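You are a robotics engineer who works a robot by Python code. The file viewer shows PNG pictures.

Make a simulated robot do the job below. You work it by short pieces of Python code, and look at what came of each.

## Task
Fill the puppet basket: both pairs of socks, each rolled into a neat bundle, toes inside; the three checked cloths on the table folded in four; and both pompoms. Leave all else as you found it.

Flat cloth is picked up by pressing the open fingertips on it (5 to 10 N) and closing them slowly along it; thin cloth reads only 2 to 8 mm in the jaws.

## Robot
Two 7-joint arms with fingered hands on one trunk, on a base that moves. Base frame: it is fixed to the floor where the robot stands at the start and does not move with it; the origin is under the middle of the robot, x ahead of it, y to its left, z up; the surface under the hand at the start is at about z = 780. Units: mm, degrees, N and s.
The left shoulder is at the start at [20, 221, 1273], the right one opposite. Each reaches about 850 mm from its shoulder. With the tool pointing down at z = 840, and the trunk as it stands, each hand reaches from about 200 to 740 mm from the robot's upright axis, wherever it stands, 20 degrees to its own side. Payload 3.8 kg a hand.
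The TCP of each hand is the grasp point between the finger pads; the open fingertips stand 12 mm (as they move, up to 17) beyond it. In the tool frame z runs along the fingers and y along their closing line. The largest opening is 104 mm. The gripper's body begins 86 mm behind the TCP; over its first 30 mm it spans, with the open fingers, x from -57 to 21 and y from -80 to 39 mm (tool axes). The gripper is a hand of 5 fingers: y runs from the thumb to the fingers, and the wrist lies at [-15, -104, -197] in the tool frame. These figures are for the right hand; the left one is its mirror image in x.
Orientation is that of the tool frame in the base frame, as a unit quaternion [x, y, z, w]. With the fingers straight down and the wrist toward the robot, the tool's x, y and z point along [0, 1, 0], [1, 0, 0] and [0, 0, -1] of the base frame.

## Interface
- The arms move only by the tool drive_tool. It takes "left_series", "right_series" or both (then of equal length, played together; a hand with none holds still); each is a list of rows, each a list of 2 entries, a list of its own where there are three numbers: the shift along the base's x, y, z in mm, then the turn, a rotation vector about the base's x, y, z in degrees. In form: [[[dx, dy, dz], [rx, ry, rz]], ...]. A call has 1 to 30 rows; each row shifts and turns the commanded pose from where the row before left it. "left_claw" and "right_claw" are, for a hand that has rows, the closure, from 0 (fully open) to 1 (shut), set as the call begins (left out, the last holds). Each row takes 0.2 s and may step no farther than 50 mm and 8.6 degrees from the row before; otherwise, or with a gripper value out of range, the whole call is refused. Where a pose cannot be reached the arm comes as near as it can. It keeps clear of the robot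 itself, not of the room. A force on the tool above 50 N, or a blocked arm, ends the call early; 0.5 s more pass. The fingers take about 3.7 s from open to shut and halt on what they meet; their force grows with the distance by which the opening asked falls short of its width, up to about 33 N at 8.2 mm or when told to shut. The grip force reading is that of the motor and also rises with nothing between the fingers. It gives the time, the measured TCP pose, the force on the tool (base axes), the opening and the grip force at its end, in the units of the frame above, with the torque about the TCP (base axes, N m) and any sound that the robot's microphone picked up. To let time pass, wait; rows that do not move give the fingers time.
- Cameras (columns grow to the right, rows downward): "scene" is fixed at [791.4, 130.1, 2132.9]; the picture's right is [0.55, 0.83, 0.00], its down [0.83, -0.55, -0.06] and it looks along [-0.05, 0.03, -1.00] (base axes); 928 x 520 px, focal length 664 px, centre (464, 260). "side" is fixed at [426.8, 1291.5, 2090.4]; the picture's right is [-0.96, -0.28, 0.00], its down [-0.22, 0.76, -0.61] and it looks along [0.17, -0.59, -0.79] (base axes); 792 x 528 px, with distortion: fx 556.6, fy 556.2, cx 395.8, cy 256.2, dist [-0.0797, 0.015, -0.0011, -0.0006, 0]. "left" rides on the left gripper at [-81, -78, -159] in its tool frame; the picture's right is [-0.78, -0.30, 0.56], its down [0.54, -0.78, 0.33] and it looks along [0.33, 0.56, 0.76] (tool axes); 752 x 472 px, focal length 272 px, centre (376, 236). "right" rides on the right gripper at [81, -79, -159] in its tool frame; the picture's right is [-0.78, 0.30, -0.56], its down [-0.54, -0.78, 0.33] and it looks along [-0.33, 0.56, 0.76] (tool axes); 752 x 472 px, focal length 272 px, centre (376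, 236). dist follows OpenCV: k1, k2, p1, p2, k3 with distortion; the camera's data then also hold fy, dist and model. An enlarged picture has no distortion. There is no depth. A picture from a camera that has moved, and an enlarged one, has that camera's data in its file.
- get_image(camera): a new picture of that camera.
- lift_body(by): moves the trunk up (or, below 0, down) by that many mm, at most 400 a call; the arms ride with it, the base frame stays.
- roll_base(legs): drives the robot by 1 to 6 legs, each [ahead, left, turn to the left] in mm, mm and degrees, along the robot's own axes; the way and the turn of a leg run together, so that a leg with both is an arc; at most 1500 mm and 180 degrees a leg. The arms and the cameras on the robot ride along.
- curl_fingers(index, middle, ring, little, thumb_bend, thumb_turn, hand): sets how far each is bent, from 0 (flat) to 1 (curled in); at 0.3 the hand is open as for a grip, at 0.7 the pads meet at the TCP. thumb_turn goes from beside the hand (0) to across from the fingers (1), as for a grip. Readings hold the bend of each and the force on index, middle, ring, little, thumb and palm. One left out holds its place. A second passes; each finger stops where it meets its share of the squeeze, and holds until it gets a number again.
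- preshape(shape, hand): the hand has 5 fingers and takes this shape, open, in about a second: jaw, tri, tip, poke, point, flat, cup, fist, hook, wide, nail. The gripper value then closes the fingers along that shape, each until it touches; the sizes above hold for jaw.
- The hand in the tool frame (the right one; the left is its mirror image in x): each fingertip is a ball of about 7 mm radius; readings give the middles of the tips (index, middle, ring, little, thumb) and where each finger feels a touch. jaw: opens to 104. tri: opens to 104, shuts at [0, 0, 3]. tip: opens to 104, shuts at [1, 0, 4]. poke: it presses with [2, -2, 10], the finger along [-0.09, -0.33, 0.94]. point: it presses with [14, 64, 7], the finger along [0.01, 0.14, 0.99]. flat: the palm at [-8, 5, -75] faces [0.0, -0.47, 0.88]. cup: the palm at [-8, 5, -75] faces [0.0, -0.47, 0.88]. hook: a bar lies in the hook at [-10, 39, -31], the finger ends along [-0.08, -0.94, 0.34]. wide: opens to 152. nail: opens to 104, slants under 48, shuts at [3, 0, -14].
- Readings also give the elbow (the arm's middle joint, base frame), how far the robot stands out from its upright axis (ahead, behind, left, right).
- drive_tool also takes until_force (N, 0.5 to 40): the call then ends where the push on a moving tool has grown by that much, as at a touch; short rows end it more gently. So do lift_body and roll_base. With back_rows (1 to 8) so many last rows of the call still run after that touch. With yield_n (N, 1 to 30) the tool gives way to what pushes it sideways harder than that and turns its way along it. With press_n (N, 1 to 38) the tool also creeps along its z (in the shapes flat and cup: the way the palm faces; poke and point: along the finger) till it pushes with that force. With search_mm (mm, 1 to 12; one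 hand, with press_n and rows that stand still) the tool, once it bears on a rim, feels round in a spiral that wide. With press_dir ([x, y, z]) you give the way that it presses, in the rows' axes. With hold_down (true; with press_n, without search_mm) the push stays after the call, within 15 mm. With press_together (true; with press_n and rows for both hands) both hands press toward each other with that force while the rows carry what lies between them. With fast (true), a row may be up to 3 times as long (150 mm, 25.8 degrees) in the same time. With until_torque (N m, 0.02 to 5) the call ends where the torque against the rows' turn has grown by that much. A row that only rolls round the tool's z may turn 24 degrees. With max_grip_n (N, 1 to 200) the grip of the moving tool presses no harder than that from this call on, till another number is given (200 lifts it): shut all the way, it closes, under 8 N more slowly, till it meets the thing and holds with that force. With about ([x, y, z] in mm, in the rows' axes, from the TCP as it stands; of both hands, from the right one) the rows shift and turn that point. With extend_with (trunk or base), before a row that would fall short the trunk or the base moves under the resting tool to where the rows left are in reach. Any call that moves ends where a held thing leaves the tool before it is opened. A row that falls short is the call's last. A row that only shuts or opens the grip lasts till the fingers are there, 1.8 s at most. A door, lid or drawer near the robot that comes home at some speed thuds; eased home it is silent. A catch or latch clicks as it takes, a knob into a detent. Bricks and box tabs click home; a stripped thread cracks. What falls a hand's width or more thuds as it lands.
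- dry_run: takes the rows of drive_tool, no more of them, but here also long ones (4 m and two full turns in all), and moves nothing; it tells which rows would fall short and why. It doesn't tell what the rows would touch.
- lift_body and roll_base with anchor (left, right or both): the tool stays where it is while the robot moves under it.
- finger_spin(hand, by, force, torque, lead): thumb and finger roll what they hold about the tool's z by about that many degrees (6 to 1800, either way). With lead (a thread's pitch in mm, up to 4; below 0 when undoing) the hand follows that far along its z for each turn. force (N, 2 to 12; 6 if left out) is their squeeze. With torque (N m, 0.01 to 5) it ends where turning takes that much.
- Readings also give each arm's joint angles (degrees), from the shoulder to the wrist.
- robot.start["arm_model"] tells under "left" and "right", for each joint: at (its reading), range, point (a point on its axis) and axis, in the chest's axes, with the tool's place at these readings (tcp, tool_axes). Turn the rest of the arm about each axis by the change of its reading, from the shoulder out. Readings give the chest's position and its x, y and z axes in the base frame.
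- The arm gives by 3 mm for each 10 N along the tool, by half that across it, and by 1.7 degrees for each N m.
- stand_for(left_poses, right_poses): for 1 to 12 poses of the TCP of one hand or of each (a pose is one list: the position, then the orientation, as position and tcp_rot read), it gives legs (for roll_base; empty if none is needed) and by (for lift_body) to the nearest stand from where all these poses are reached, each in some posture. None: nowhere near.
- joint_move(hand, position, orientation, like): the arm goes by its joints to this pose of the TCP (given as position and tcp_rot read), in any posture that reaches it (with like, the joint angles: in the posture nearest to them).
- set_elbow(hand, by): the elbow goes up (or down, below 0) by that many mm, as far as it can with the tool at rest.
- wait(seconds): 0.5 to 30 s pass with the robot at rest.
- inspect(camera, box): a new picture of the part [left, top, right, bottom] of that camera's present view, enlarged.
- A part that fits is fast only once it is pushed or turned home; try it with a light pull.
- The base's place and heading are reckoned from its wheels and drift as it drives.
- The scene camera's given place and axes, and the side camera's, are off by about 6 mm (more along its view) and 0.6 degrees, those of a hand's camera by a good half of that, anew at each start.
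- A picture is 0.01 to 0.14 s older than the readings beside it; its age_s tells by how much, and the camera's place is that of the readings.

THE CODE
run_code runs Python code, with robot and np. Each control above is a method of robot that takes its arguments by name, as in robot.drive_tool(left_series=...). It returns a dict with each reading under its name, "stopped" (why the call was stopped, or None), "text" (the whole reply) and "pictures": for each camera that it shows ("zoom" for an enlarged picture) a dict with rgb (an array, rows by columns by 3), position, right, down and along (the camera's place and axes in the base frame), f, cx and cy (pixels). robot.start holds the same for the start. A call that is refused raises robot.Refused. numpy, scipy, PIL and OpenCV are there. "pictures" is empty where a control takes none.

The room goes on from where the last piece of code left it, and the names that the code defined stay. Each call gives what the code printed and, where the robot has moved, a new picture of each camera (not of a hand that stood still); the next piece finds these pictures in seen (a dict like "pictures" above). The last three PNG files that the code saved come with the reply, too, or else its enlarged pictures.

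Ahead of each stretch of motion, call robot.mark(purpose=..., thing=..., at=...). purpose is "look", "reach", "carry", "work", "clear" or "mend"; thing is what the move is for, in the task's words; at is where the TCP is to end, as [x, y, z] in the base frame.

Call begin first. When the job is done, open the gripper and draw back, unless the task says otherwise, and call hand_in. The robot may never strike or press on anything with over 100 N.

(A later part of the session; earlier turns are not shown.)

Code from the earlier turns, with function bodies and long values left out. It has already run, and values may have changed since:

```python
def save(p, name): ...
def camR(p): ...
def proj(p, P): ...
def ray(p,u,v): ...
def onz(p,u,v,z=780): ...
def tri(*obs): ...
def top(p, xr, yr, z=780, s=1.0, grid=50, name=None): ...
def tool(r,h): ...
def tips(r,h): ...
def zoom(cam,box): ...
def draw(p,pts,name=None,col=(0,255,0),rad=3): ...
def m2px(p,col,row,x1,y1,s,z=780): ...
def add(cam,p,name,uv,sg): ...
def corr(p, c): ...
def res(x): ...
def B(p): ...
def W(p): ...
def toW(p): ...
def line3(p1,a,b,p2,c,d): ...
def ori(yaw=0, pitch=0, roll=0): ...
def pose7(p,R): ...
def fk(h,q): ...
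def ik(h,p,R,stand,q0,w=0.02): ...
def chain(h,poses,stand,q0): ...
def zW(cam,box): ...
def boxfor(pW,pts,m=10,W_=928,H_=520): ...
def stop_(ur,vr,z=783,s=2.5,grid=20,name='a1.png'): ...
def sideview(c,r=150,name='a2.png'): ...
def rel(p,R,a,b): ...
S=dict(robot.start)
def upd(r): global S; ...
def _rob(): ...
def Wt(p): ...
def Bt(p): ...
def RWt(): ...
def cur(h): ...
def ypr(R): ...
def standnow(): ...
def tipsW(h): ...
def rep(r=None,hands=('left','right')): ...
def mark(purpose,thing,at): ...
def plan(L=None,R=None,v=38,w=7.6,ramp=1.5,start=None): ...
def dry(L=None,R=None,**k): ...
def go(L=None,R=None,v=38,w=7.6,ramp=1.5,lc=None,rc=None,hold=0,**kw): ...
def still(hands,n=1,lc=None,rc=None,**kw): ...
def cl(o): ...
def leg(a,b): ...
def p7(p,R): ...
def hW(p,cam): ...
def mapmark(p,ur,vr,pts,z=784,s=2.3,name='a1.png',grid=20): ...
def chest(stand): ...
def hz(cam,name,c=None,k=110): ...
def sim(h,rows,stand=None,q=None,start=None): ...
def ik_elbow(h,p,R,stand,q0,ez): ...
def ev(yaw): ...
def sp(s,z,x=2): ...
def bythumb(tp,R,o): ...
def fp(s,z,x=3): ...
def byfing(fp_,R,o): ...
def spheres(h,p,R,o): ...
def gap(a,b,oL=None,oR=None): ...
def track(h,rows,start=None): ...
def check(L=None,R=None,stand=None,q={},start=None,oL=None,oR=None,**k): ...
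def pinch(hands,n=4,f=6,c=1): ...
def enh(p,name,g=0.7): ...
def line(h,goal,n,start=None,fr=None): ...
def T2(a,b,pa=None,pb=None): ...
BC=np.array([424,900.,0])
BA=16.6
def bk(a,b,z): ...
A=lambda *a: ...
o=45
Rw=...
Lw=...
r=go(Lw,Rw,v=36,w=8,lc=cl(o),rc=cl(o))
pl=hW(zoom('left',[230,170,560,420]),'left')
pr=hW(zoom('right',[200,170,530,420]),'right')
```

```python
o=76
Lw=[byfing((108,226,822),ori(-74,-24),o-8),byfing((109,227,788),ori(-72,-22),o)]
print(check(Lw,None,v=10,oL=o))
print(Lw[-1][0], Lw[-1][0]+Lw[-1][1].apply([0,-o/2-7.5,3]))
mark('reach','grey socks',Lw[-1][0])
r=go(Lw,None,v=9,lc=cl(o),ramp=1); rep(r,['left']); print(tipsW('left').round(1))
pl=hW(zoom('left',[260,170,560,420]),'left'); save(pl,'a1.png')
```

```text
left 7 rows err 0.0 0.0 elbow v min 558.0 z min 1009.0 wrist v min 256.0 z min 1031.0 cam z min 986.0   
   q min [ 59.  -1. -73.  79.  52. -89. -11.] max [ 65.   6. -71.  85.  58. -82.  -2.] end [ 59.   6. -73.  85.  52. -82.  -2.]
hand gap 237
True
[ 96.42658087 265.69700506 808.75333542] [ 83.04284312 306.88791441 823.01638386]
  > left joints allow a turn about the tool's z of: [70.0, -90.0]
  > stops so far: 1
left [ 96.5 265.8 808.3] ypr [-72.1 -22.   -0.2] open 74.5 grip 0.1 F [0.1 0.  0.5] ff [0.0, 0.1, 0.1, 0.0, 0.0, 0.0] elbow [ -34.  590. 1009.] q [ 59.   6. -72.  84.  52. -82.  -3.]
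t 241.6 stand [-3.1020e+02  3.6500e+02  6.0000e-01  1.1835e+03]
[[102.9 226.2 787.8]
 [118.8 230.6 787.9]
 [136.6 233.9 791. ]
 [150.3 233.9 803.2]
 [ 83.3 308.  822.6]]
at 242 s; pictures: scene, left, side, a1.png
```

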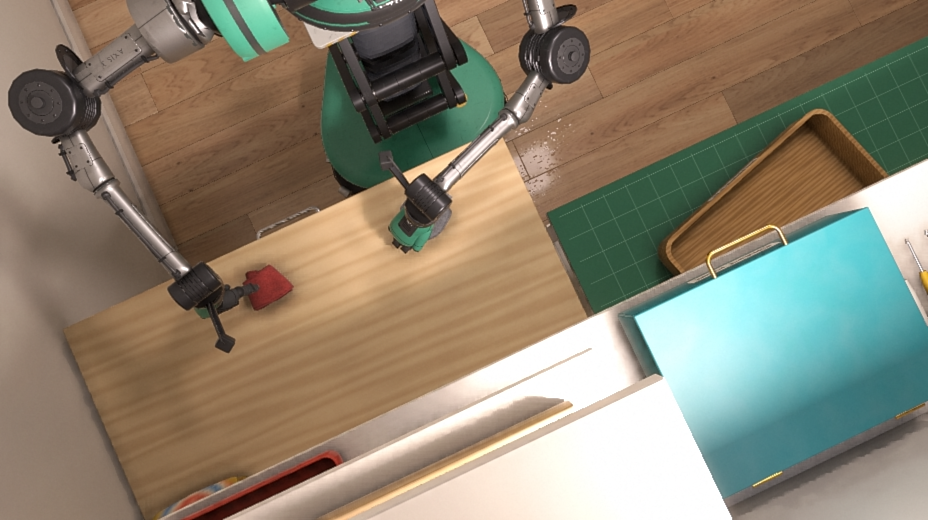

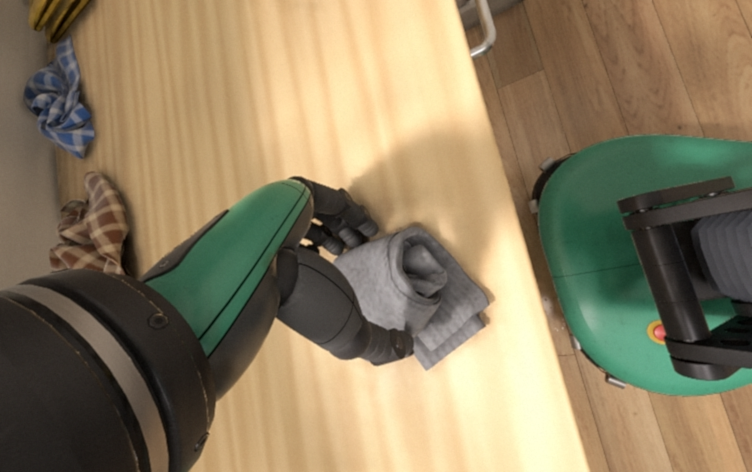

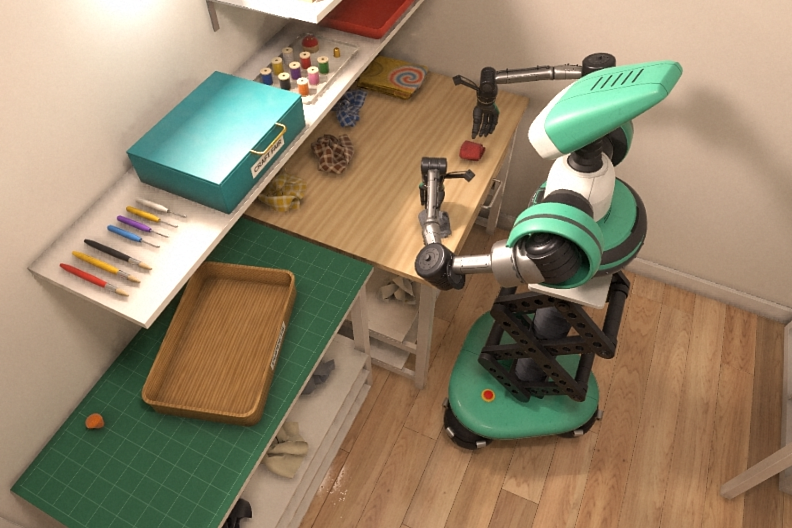

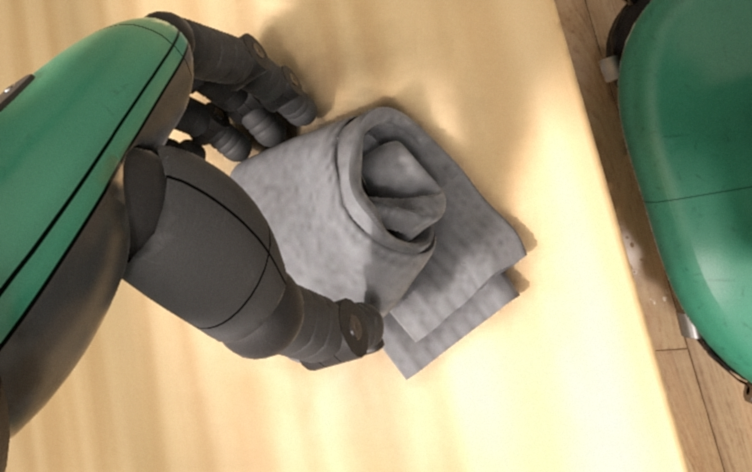

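```python
o=26
Lw=[byfing((101,250,790),ori(-72,-16),o)]
print(Lw[-1][0], Lw[-1][0]+Lw[-1][1].apply([0,-o/2-7.5,3]))
mark('work','grey socks',(85,305,812))
r=go(Lw,None,v=1.5,w=0.8,lc=cl(o),ramp=0.5,hold=1); rep(r,['left']); print(tipsW('left').round(1))
pl=hW(zoom('left',[260,170,560,420]),'left'); save(pl,'a1.png')
```

```text
[ 95.25125941 267.69280428 799.49561258] [ 88.90628242 287.22063549 802.26239328]
  > left joints allow a turn about the tool's z of: [80.0, -100.0]
  > stops so far: 1
left [ 95.  267.5 799.9] ypr [-72.1 -15.9   0.3] open 19.4 grip 0.9 F [ 0.2 -0.3  1.6] ff [0.0, 0.0, 0.1, 0.0, 0.0, 0.0] elbow [-45. 614. 996.] q [ 56.  10. -71.  90.  51. -76.  -3.]
t 243.7 stand [-3.1020e+02  3.6500e+02  6.0000e-01  1.1835e+03]
[[ 93.1 253.3 792.4]
 [109.8 258.3 791.8]
 [125.1 265.9 797.5]
 [140.4 266.  807.9]
 [ 88.9 284.7 802.5]]
at 244 s; pictures: scene, left, side, a1.png
```

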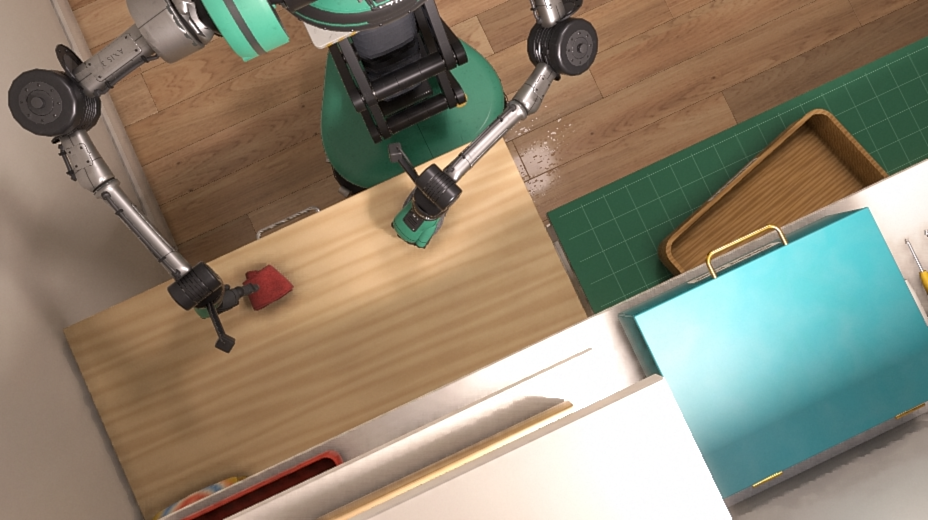

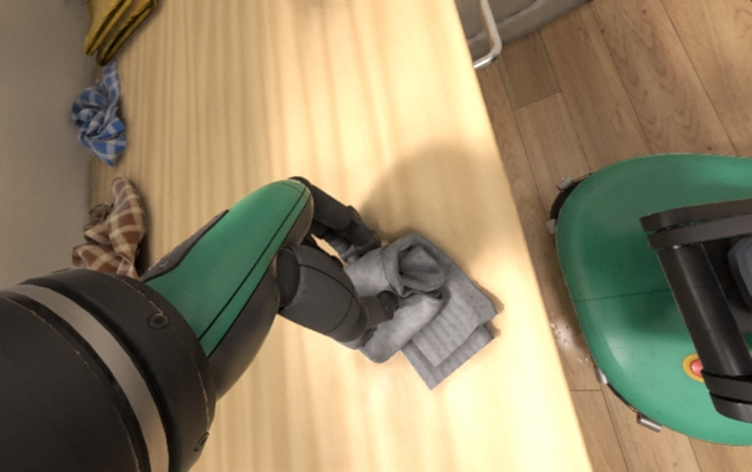

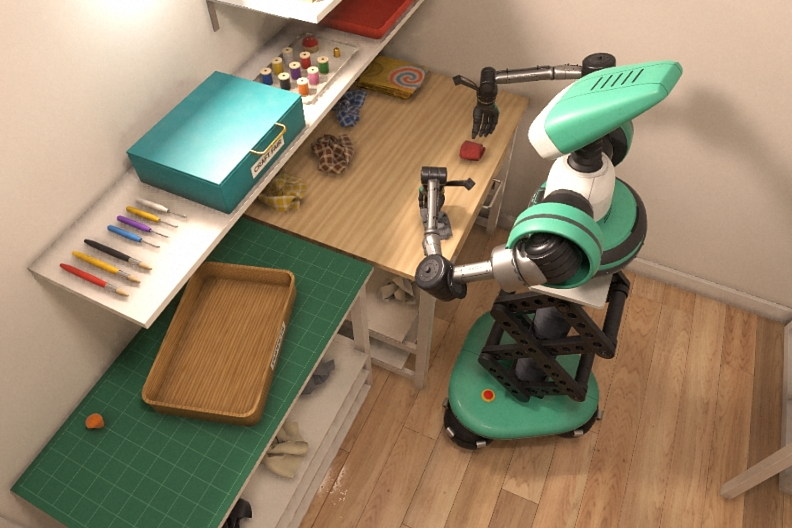

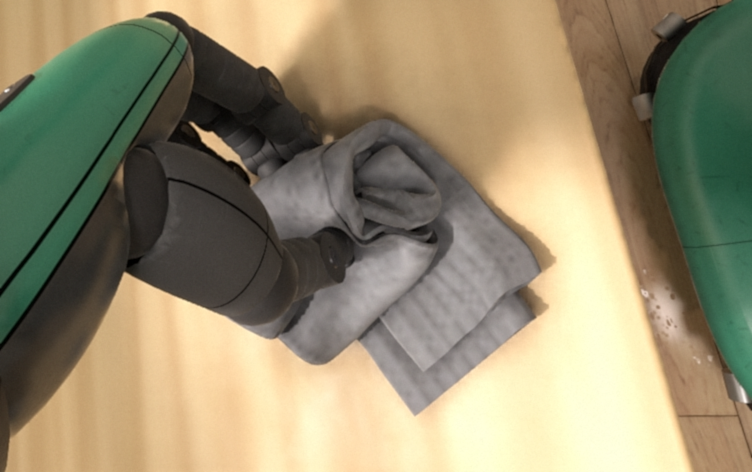

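```python
Lw=[(A(92,273,815),ori(-70,4)),(A(83,290,823),ori(-66,24)),(A(72,309,818),ori(-62,38))]
print(check(Lw,None,v=12,w=6))
r=go(Lw,None,v=12,w=6); rep(r,['left']); print(tipsW('left').round(1))
pl=hW(zoom('left',[260,170,560,420]),'left'); save(pl,'a1.png')
p2=sideview((75,305,805),70,'a2.png')
p1=stop_((0,170),(220,390),z=800,s=4.5,grid=20,name='a3.png')
```

```text
left 11 rows err 0.0 0.0 elbow v min 622.0 z min 961.0 wrist v min 323.0 z min 909.0 cam z min 895.0   
   q min [ 24.  12. -71.  92.  46. -75. -10.] max [ 55.  43. -61. 115.  50. -10.  -3.] end [ 24.  43. -62. 115.  46. -10. -10.]
hand gap 273
True
  > left joints allow a turn about the tool's z of: [10.0, -40.0]
  > stops so far: 1
left [ 72.1 309.6 818. ] ypr [-61.7  38.   -0.1] open 18.6 grip 0.8 F [ 0.4 -1.1 -0.8] ff [0.0, 0.0, 0.0, 0.1, 0.0, 0.0] elbow [-189.  768.  965.] q [ 24.  43. -61. 114.  49. -10. -13.]
t 246.4 stand [-3.1020e+02  3.6500e+02  6.0000e-01  1.1835e+03]
[[ 72.7 294.6 823.1]
 [ 88.8 302.2 823.9]
 [100.  315.6 824. ]
 [111.2 327.4 834.9]
 [ 66.7 320.3 804.8]]
at 247 s; pictures: scene, left, side, a1.png, a2.png, a3.png
```

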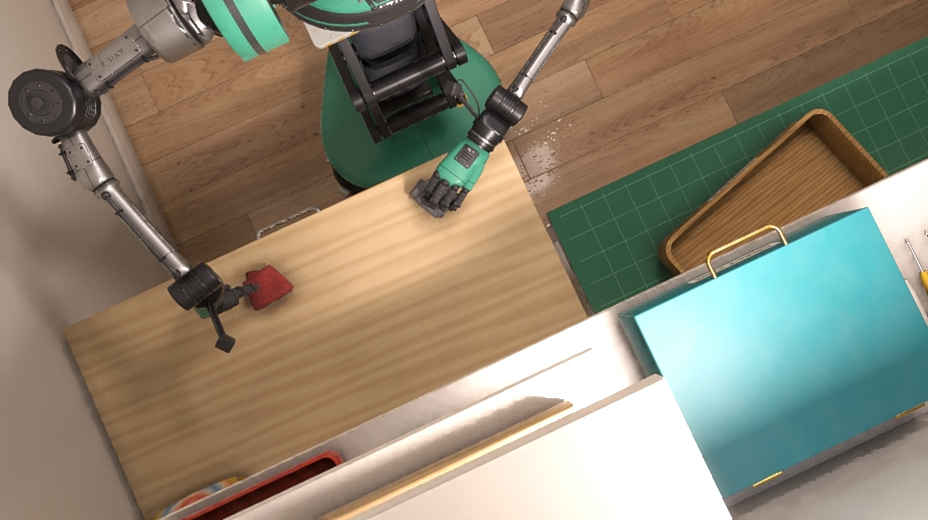

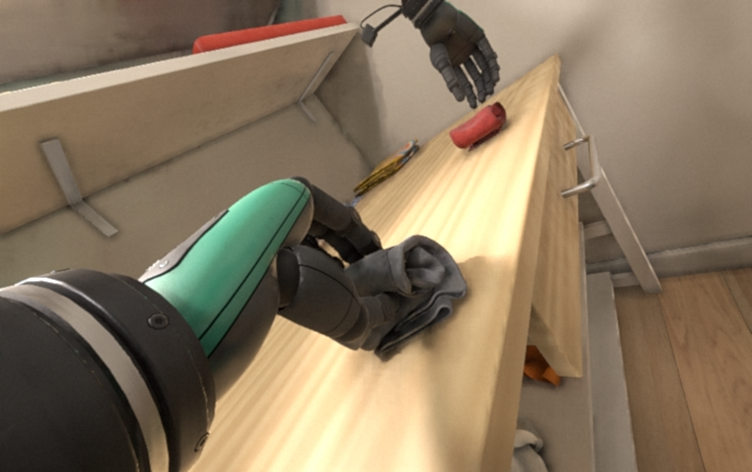

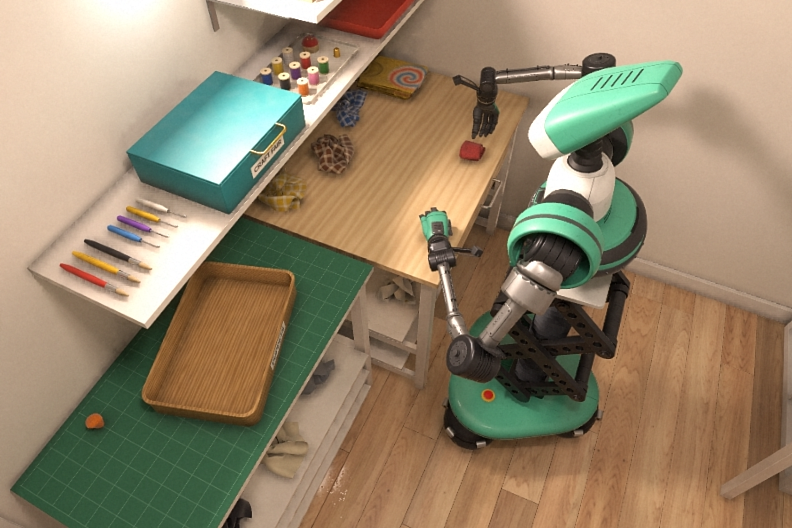

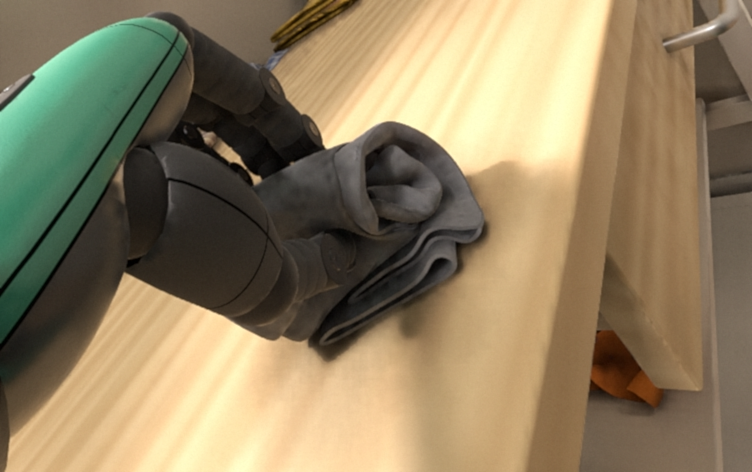

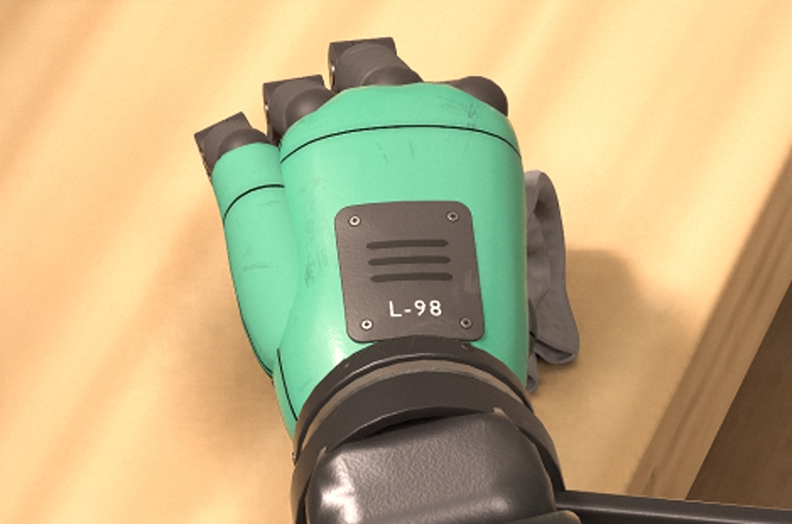

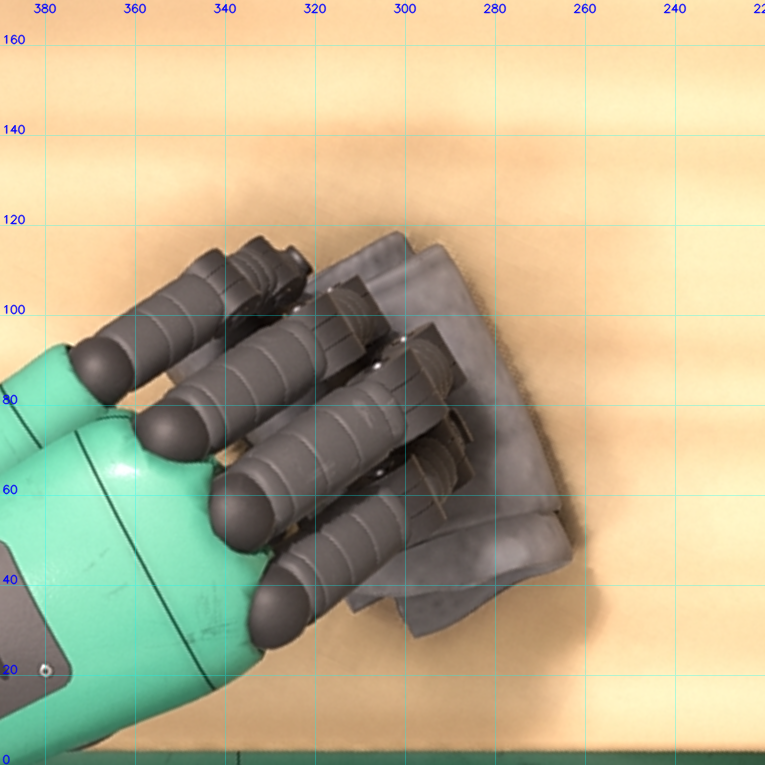

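```python
Lw=[byfing((73,302,822),ori(-62,22),34),byfing((70,308,817),ori(-62,4),60)]
print(check(Lw,None,v=8,w=4.5,oL=60))
r=go(Lw,None,v=8,w=4.5,lc=cl(62),ramp=1); rep(r,['left']); print(tipsW('left').round(1))
pl=hW(zoom('left',[260,150,560,400]),'left'); save(pl,'a1.png')
top(pl,(0,170),(230,400),795,4.5,10,'a3.png')
```

```text
left 10 rows err 0.0 0.0 elbow v min 738.0 z min 956.0 wrist v min 452.0 z min 913.0 cam z min 898.0   
   q min [ 21.  36. -59. 116.  39. -61. -12.] max [ 32.  43. -55. 122.  47. -13.   3.] end [ 32.  36. -57. 122.  40. -61.   3.]
hand gap 340
True
  > left joints allow a turn about the tool's z of: [200.0, -110.0]
  > stops so far: 1
left [ 51.9 340.3 817.8] ypr [-61.9   4.3  -0.2] open 60.4 grip 0.0 F [ 0.5 -0.3  0.6] ff [0.1, 0.0, 0.0, 0.0, 0.0, 0.0] elbow [-151.  737.  959.] q [ 32.  35. -57. 121.  40. -61.   2.]
t 251.1 stand [-3.1020e+02  3.6500e+02  6.0000e-01  1.1835e+03]
[[ 64.4 303.4 817. ]
 [ 79.8 311.7 816. ]
 [ 94.5 320.3 821. ]
 [108.6 326.4 833.1]
 [ 34.  375.  811.4]]
at 251 s; pictures: scene, left, side, a1.png, a3.png
```

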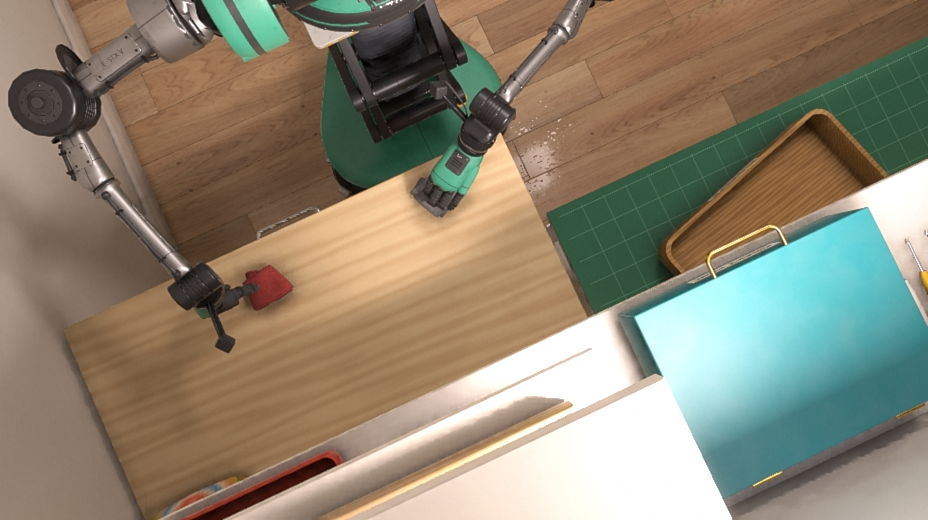

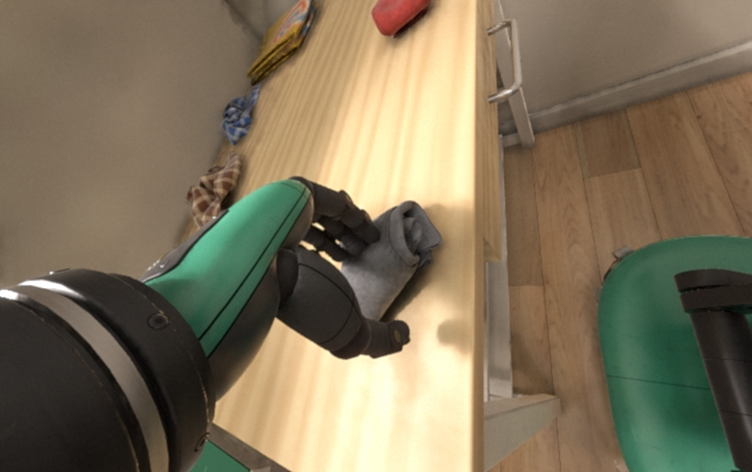

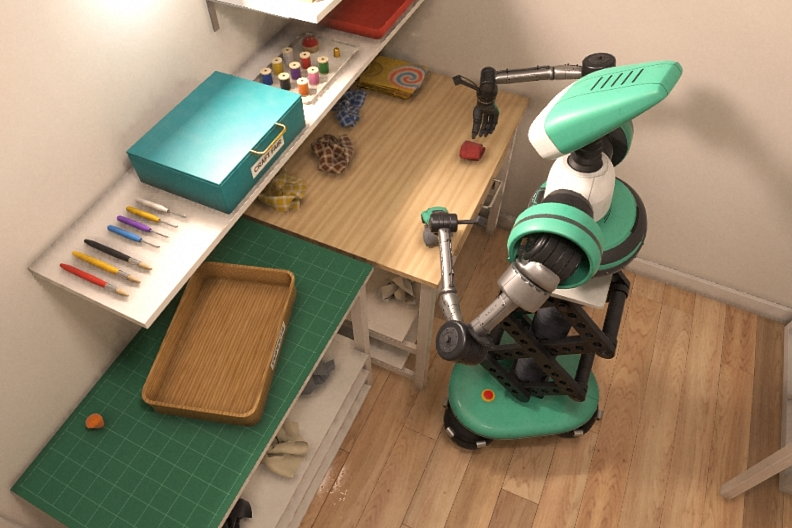

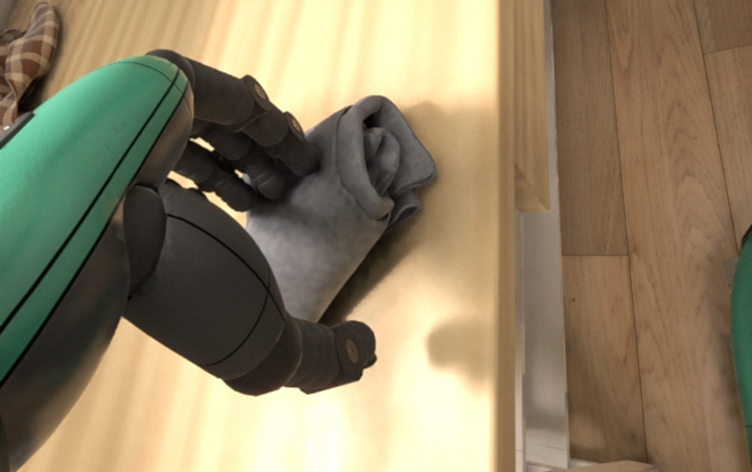

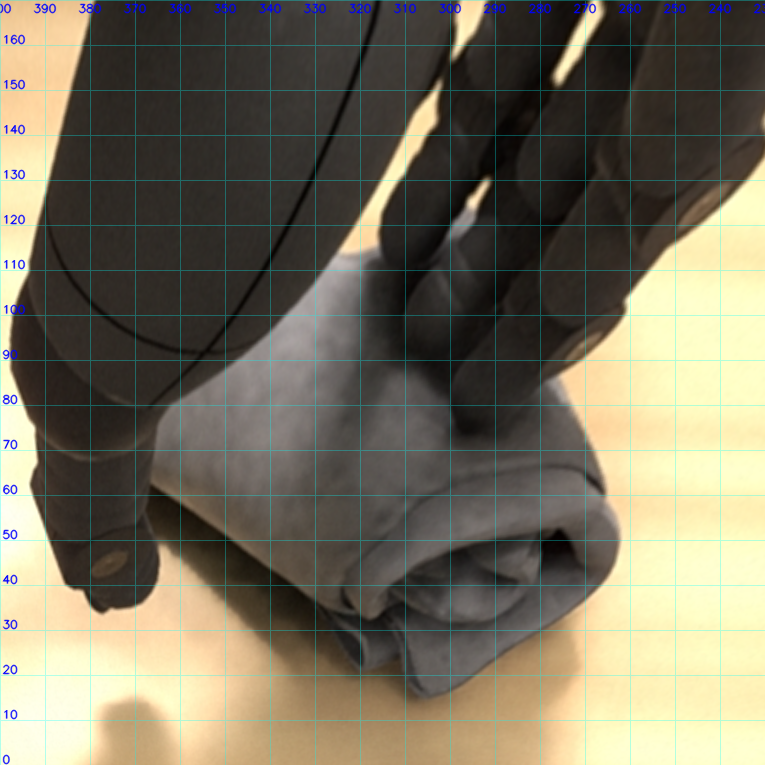

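```python
F=A(78,277,0); e,n_=ev(114); o=48
Lw=[byfing(fp(28,838,0),ori(-63,-5),56),byfing(fp(-8,834,0),ori(-65,-18),o),byfing(fp(-18,812,0),ori(-66,-24),o)]
Rw=line('right',byfing((102,-126,790.5),ori(-90,-27),45),3,fr=[0.25,0.65,1])
print(check(Lw,Rw,v=14,oL=o))
mark('reach','both sock rolls',byfing(fp(-13,788,0),ori(-66,-27),o)[0])
r=go(Lw,Rw,v=14,lc=cl(o)); rep(r); print(tipsW('left').round(1)); print(tipsW('right').round(1))
pl=hW(zoom('left',[260,170,560,420]),'left'); save(pl,'a1.png')
pr=hW(zoom('right',[200,170,530,420]),'right'); save(pr,'a2.png')
top(pl,(0,170),(230,400),795,4.5,10,'a3.png')
```

```text
left 9 rows err 0.0 0.0 elbow v min 601.0 z min 959.0 wrist v min 305.0 z min 1015.0 cam z min 978.0   
   q min [ 33.   8. -66.  94.  40. -92.   3.] max [ 53.  35. -57. 122.  45. -64.   6.] end [ 53.   8. -66.  94.  45. -92.   4.]
right 9 rows err 0.0 0.0 elbow v min -146.0 z min 1145.0 wrist v min -100.0 z min 1031.0 cam z min 985.0   
   q min [ 38.  84. -53.  98.  72. -77. 106.] max [ 40.  88. -50. 101.  75. -73. 107.] end [ 38.  84. -53.  98.  72. -73. 107.]
hand gap 273
True
  > left joints allow a turn about the tool's z of: [90.0, -110.0]
  > right joints allow a turn about the tool's z of: [100.0, -60.0]
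  > stops so far: 1
left [ 74.5 285.5 828.4] ypr [-66.3 -24.4  -0.2] open 48.3 grip 0.1 F [0.2 0.6 0.2] ff [0.1, 0.0, 0.0, 0.0, 0.0, 0.0] elbow [-50. 599. 988.] q [ 53.   7. -66.  93.  46. -92.   3.]
right [ 102.2 -101.3  807.2] ypr [-90.1 -27.2   0. ] open 44.8 grip 0.1 F [-0.2  0.4  0. ] ff [0.0, 0.1, 0.1, 0.0, 0.0, 0.0] elbow [-219. -144. 1143.] q [ 38.  84. -52.  98.  72. -74. 107.]
t 253.2 stand [-3.1020e+02  3.6500e+02  6.0000e-01  1.1834e+03]
[[ 79.4 258.6 811.9]
 [ 94.5 265.4 811.4]
 [110.9 269.5 815. ]
 [128.9 269.7 825.3]
 [ 62.2 313.4 837.9]]
[[ 108.6 -125.1  790.6]
 [  90.9 -125.2  790.7]
 [  74.5 -127.7  793.7]
 [  59.9 -134.7  803.6]
 [ 102.2  -73.9  818.6]]
at 253 s; pictures: scene, right, left, side, a1.png, a2.png, a3.png
```

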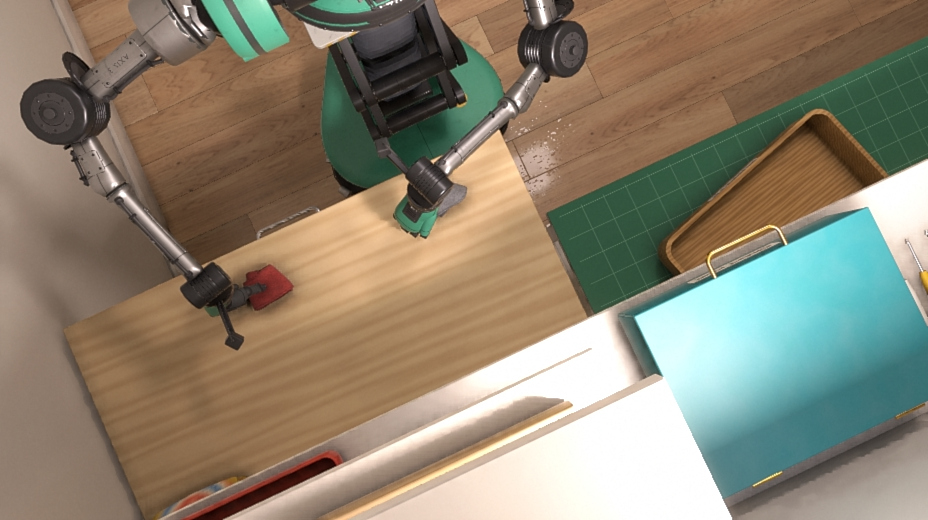

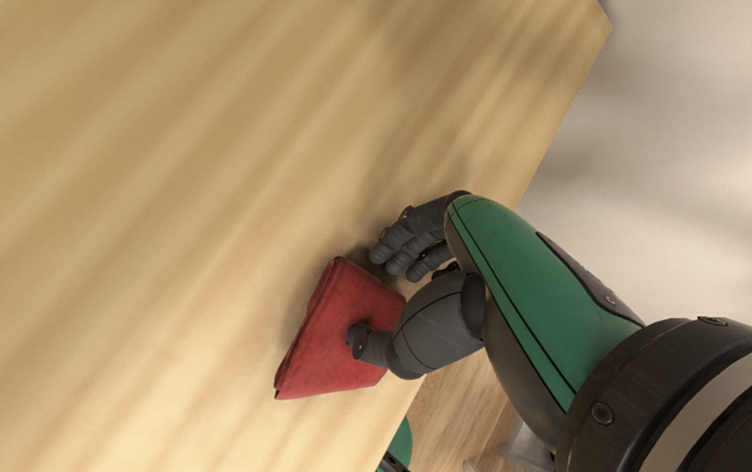

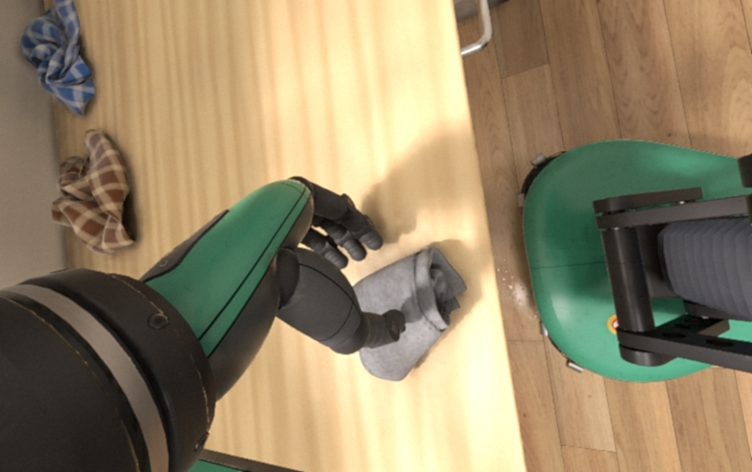

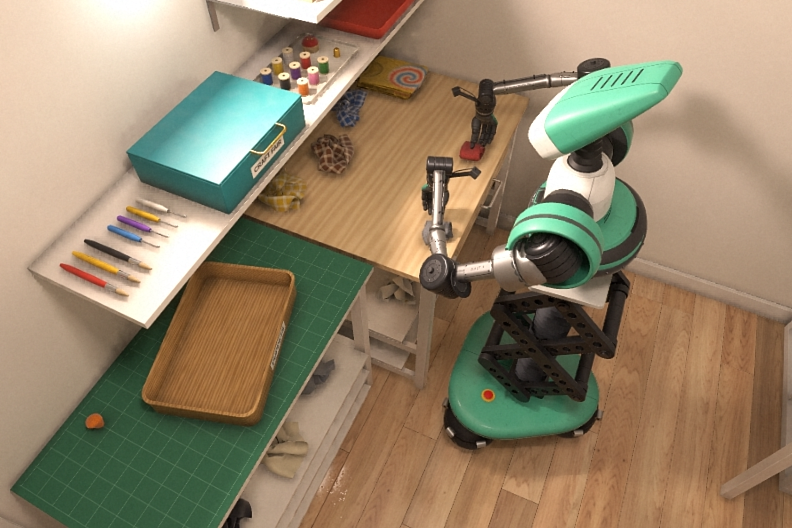

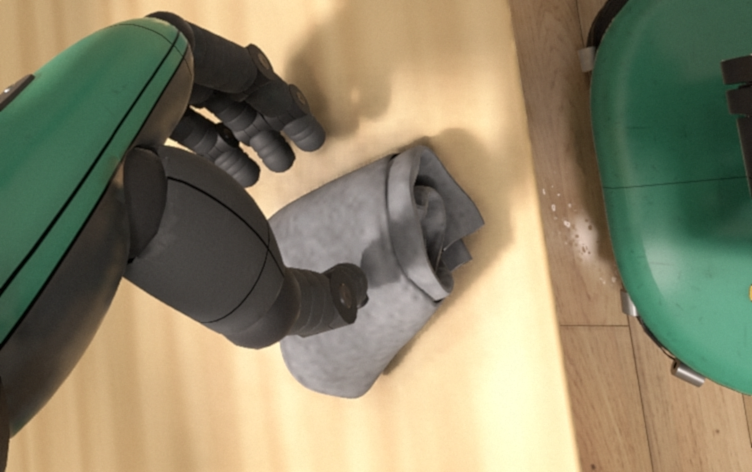

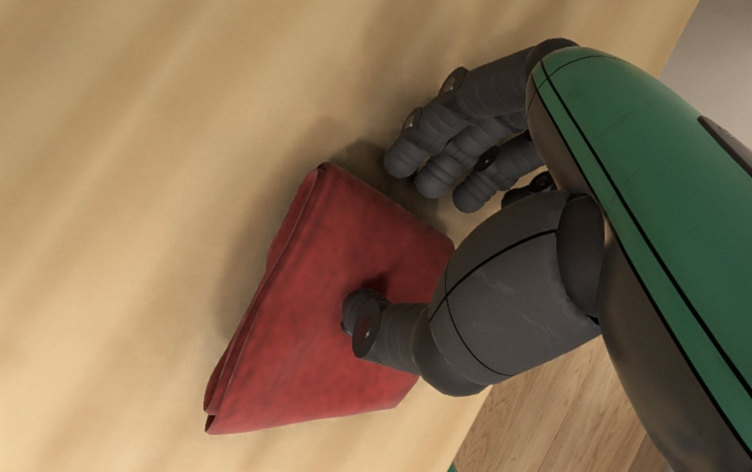

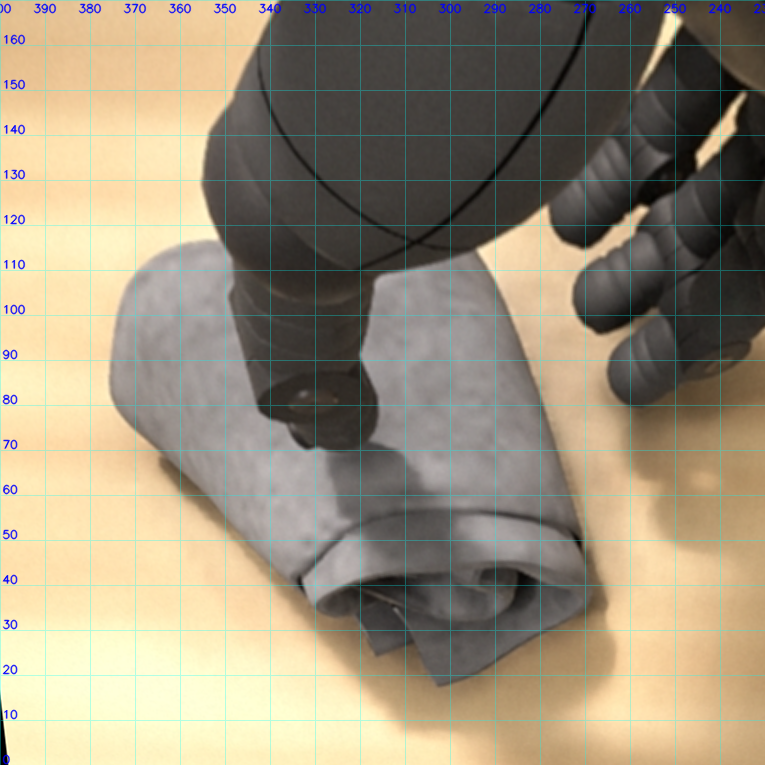

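```python
F=A(75,281,0); e,n_=ev(111)
r=go([byfing(fp(-12,788,0),ori(-69,-27),o)],None,v=12,ramp=1)
Lw=[byfing(fp(17,788.5,0),ori(-69,-25),4)]; Rw=[byfing((102,-97,790.5),ori(-90,-25),4)]
r=go(Lw,Rw,v=1.2,ramp=0.5,lc=1,rc=1,hold=3); rep(r); print(tipsW('left').round(1)); print(tipsW('right').round(1))
pl=hW(zoom('left',[260,170,560,420]),'left'); save(pl,'a1.png')
pr=hW(zoom('right',[200,170,530,420]),'right'); save(pr,'a2.png')
```

```text
> left joints allow a turn about the tool's z of: [90.0, -70.0]
  > right joints allow a turn about the tool's z of: [110.0, -60.0]
  > stops so far: 1
left [ 66.4 302.8 798.2] ypr [-69.1 -25.1   0.2] open 0.0 grip 32.9 F [ 0.3 -0.2  4.3] ff [0.1, 0.1, 0.0, 0.0, 0.0, 0.0] elbow [-61. 614. 979.] q [ 50.  10. -68.  94.  45. -89.  -0.]
right [102.5 -90.3 801.5] ypr [-90.  -24.8   0.1] open 0.0 grip 32.7 F [ 0.2 -1.   6.6] ff [0.0, 0.1, 0.0, 0.0, 0.0, 0.1] elbow [-216. -143. 1136.] q [ 38.  82. -52. 100.  68. -75. 111.]
t 259.8 stand [-3.1020e+02  3.6500e+02  6.0000e-01  1.1837e+03]
[[ 62.3 298.8 791.3]
 [ 75.6 303.8 791.2]
 [ 92.9 313.5 798.1]
 [109.3 312.5 808.7]
 [ 59.5 318.5 801.8]]
[[108.1 -92.5 795.8]
 [ 91.1 -91.  794.9]
 [ 74.5 -90.7 800. ]
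 [ 59.4 -97.3 811.5]
 [101.8 -74.6 803.5]]
at 260 s; pictures: scene, right, left, side, a1.png, a2.png
```

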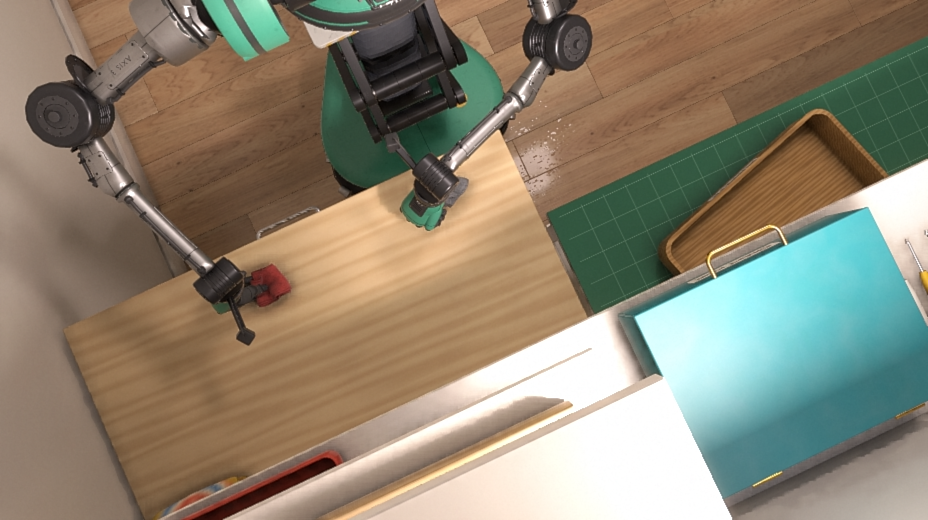

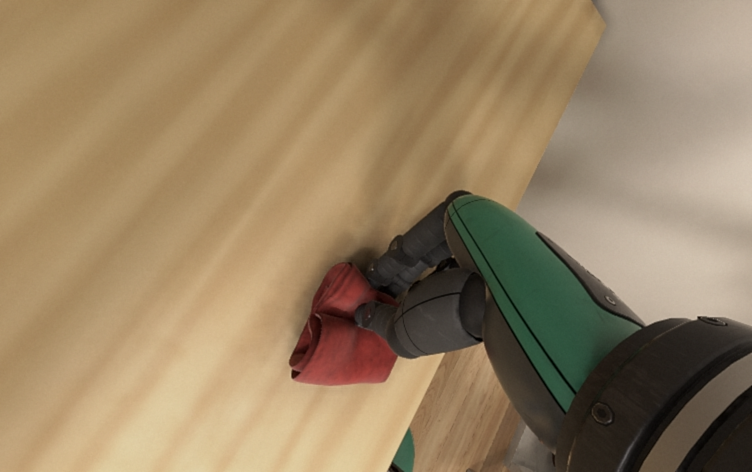

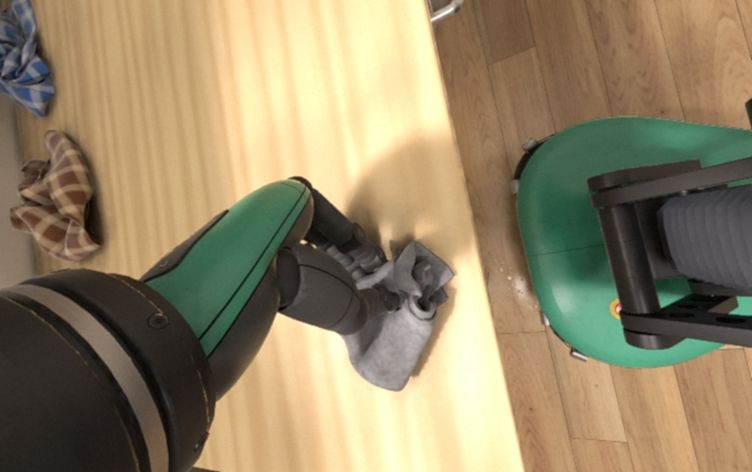

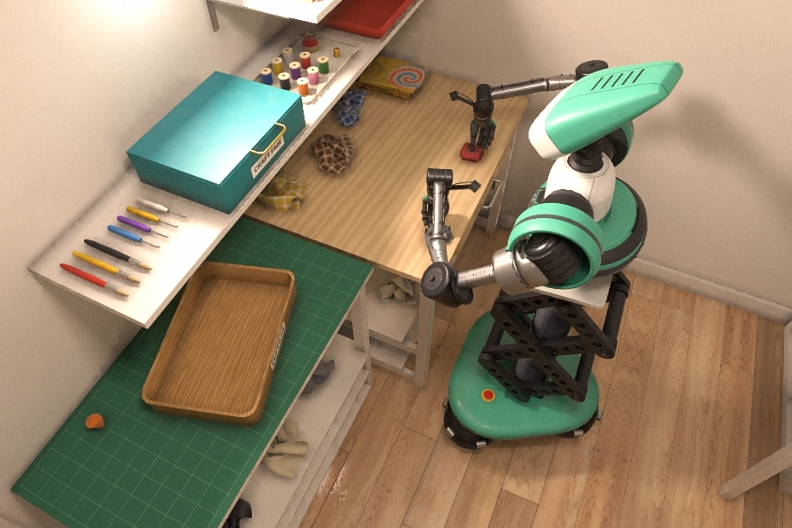

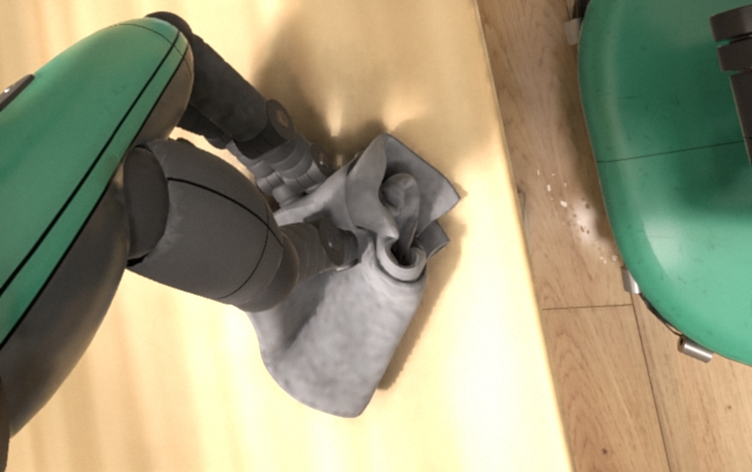

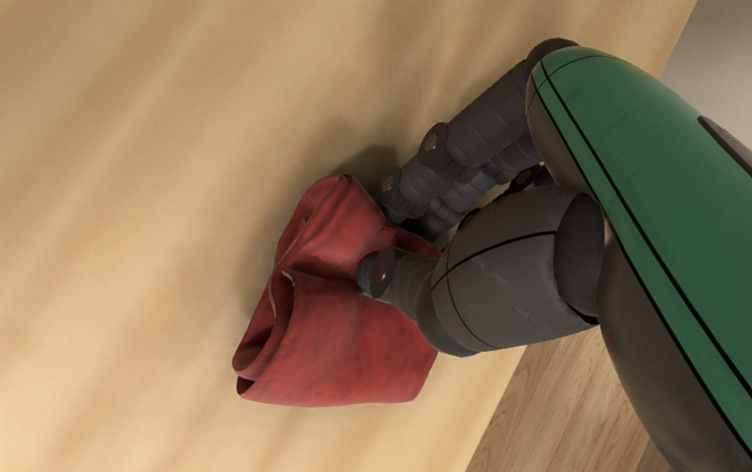

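```python
print(S['stands out'] if 'stands out' in S else [k for k in S])
qL=np.array([40,30,-50,100,40,-60,10.]); qR=np.array([30,50,-40,100,50,-60,10.])
for st in [(-190,790,0,1183),(-190,790,0,1100),(-150,820,0,1183),(-150,820,0,1120),(-170,805,5,1120)]:
    out=[]
    for h,a,b,q0 in [('left',-62,-145,qL),('right',28,-135,qR),('right',-62,-135,qR),('left',28,-145,qL)]:
        for pt in (0,12):
            q,ep,er,pts=ik(h,bk(a,b,808),ori(BA,pt),st,q0); out.append((h[0],a,pt,round(ep),int(q[3]),int(q[5])))
    print(st,out)
```

```text
[460.0, 350.0, 340.0, 570.0]
(-190, 790, 0, 1183) [('l', -62, 0, 0, 63, -81), ('l', -62, 12, 0, 69, -79), ('r', 28, 0, 0, 47, -54), ('r', 28, 12, 0, 61, -46), ('r', -62, 0, 0, 82, -65), ('r', -62, 12, 0, 90, -55), ('l', 28, 0, 0, 25, -60), ('l', 28, 12, 0, 42, -63)]
(-190, 790, 0, 1100) [('l', -62, 0, 0, 77, -95), ('l', -62, 12, 0, 83, -92), ('r', 28, 0, 0, 66, -69), ('r', 28, 12, 0, 78, -60), ('r', -62, 0, 0, 95, -78), ('r', -62, 12, 0, 103, -69), ('l', 28, 0, 0, 53, -80), ('l', 28, 12, 0, 63, -79)]
(-150, 820, 0, 1183) [('l', -62, 0, 0, 69, -86), ('l', -62, 12, 0, 73, -84), ('r', 28, 0, 0, 68, -60), ('r', 28, 12, 0, 78, -51), ('r', -62, 0, 0, 95, -68), ('r', -62, 12, 0, 101, -57), ('l', 28, 0, 0, 43, -71), ('l', 28, 12, 0, 53, -71)]
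(-150, 820, 0, 1120) [('l', -62, 0, 0, 80, -97), ('l', -62, 12, 0, 84, -94), ('r', 28, 0, 0, 79, -70), ('r', 28, 12, 0, 89, -61), ('r', -62, 0, 0, 104, -78), ('r', -62, 12, 0, 111, -67), ('l', 28, 0, 0, 59, -84), ('l', 28, 12, 0, 67, -82)]
(-170, 805, 5, 1120) [('l', -62, 0, 0, 71, -91), ('l', -62, 12, 0, 77, -89), ('r', 28, 0, 0, 78, -70), ('r', 28, 12, 0, 88, -61), ('r', -62, 0, 0, 103, -77), ('r', -62, 12, 0, 111, -67), ('l', 28, 0, 0, 44, -75), ('l', 28, 12, 0, 55, -75)]
at 260 s; pictures: none, as the robot has not moved
```

```python
pb=zW('side',[290,250,620,470]); save(pb,'a2.png')
top(pb,(-720,420),(0,1100),0,0.8,100,'a1.png')
pa=zW('scene',[280,20,620,240]); top(pa,(-600,300),(-50,900),100,0.9,50,'a3.png')
```

```text
at 260 s; pictures: a2.png, a1.png, a3.png
```

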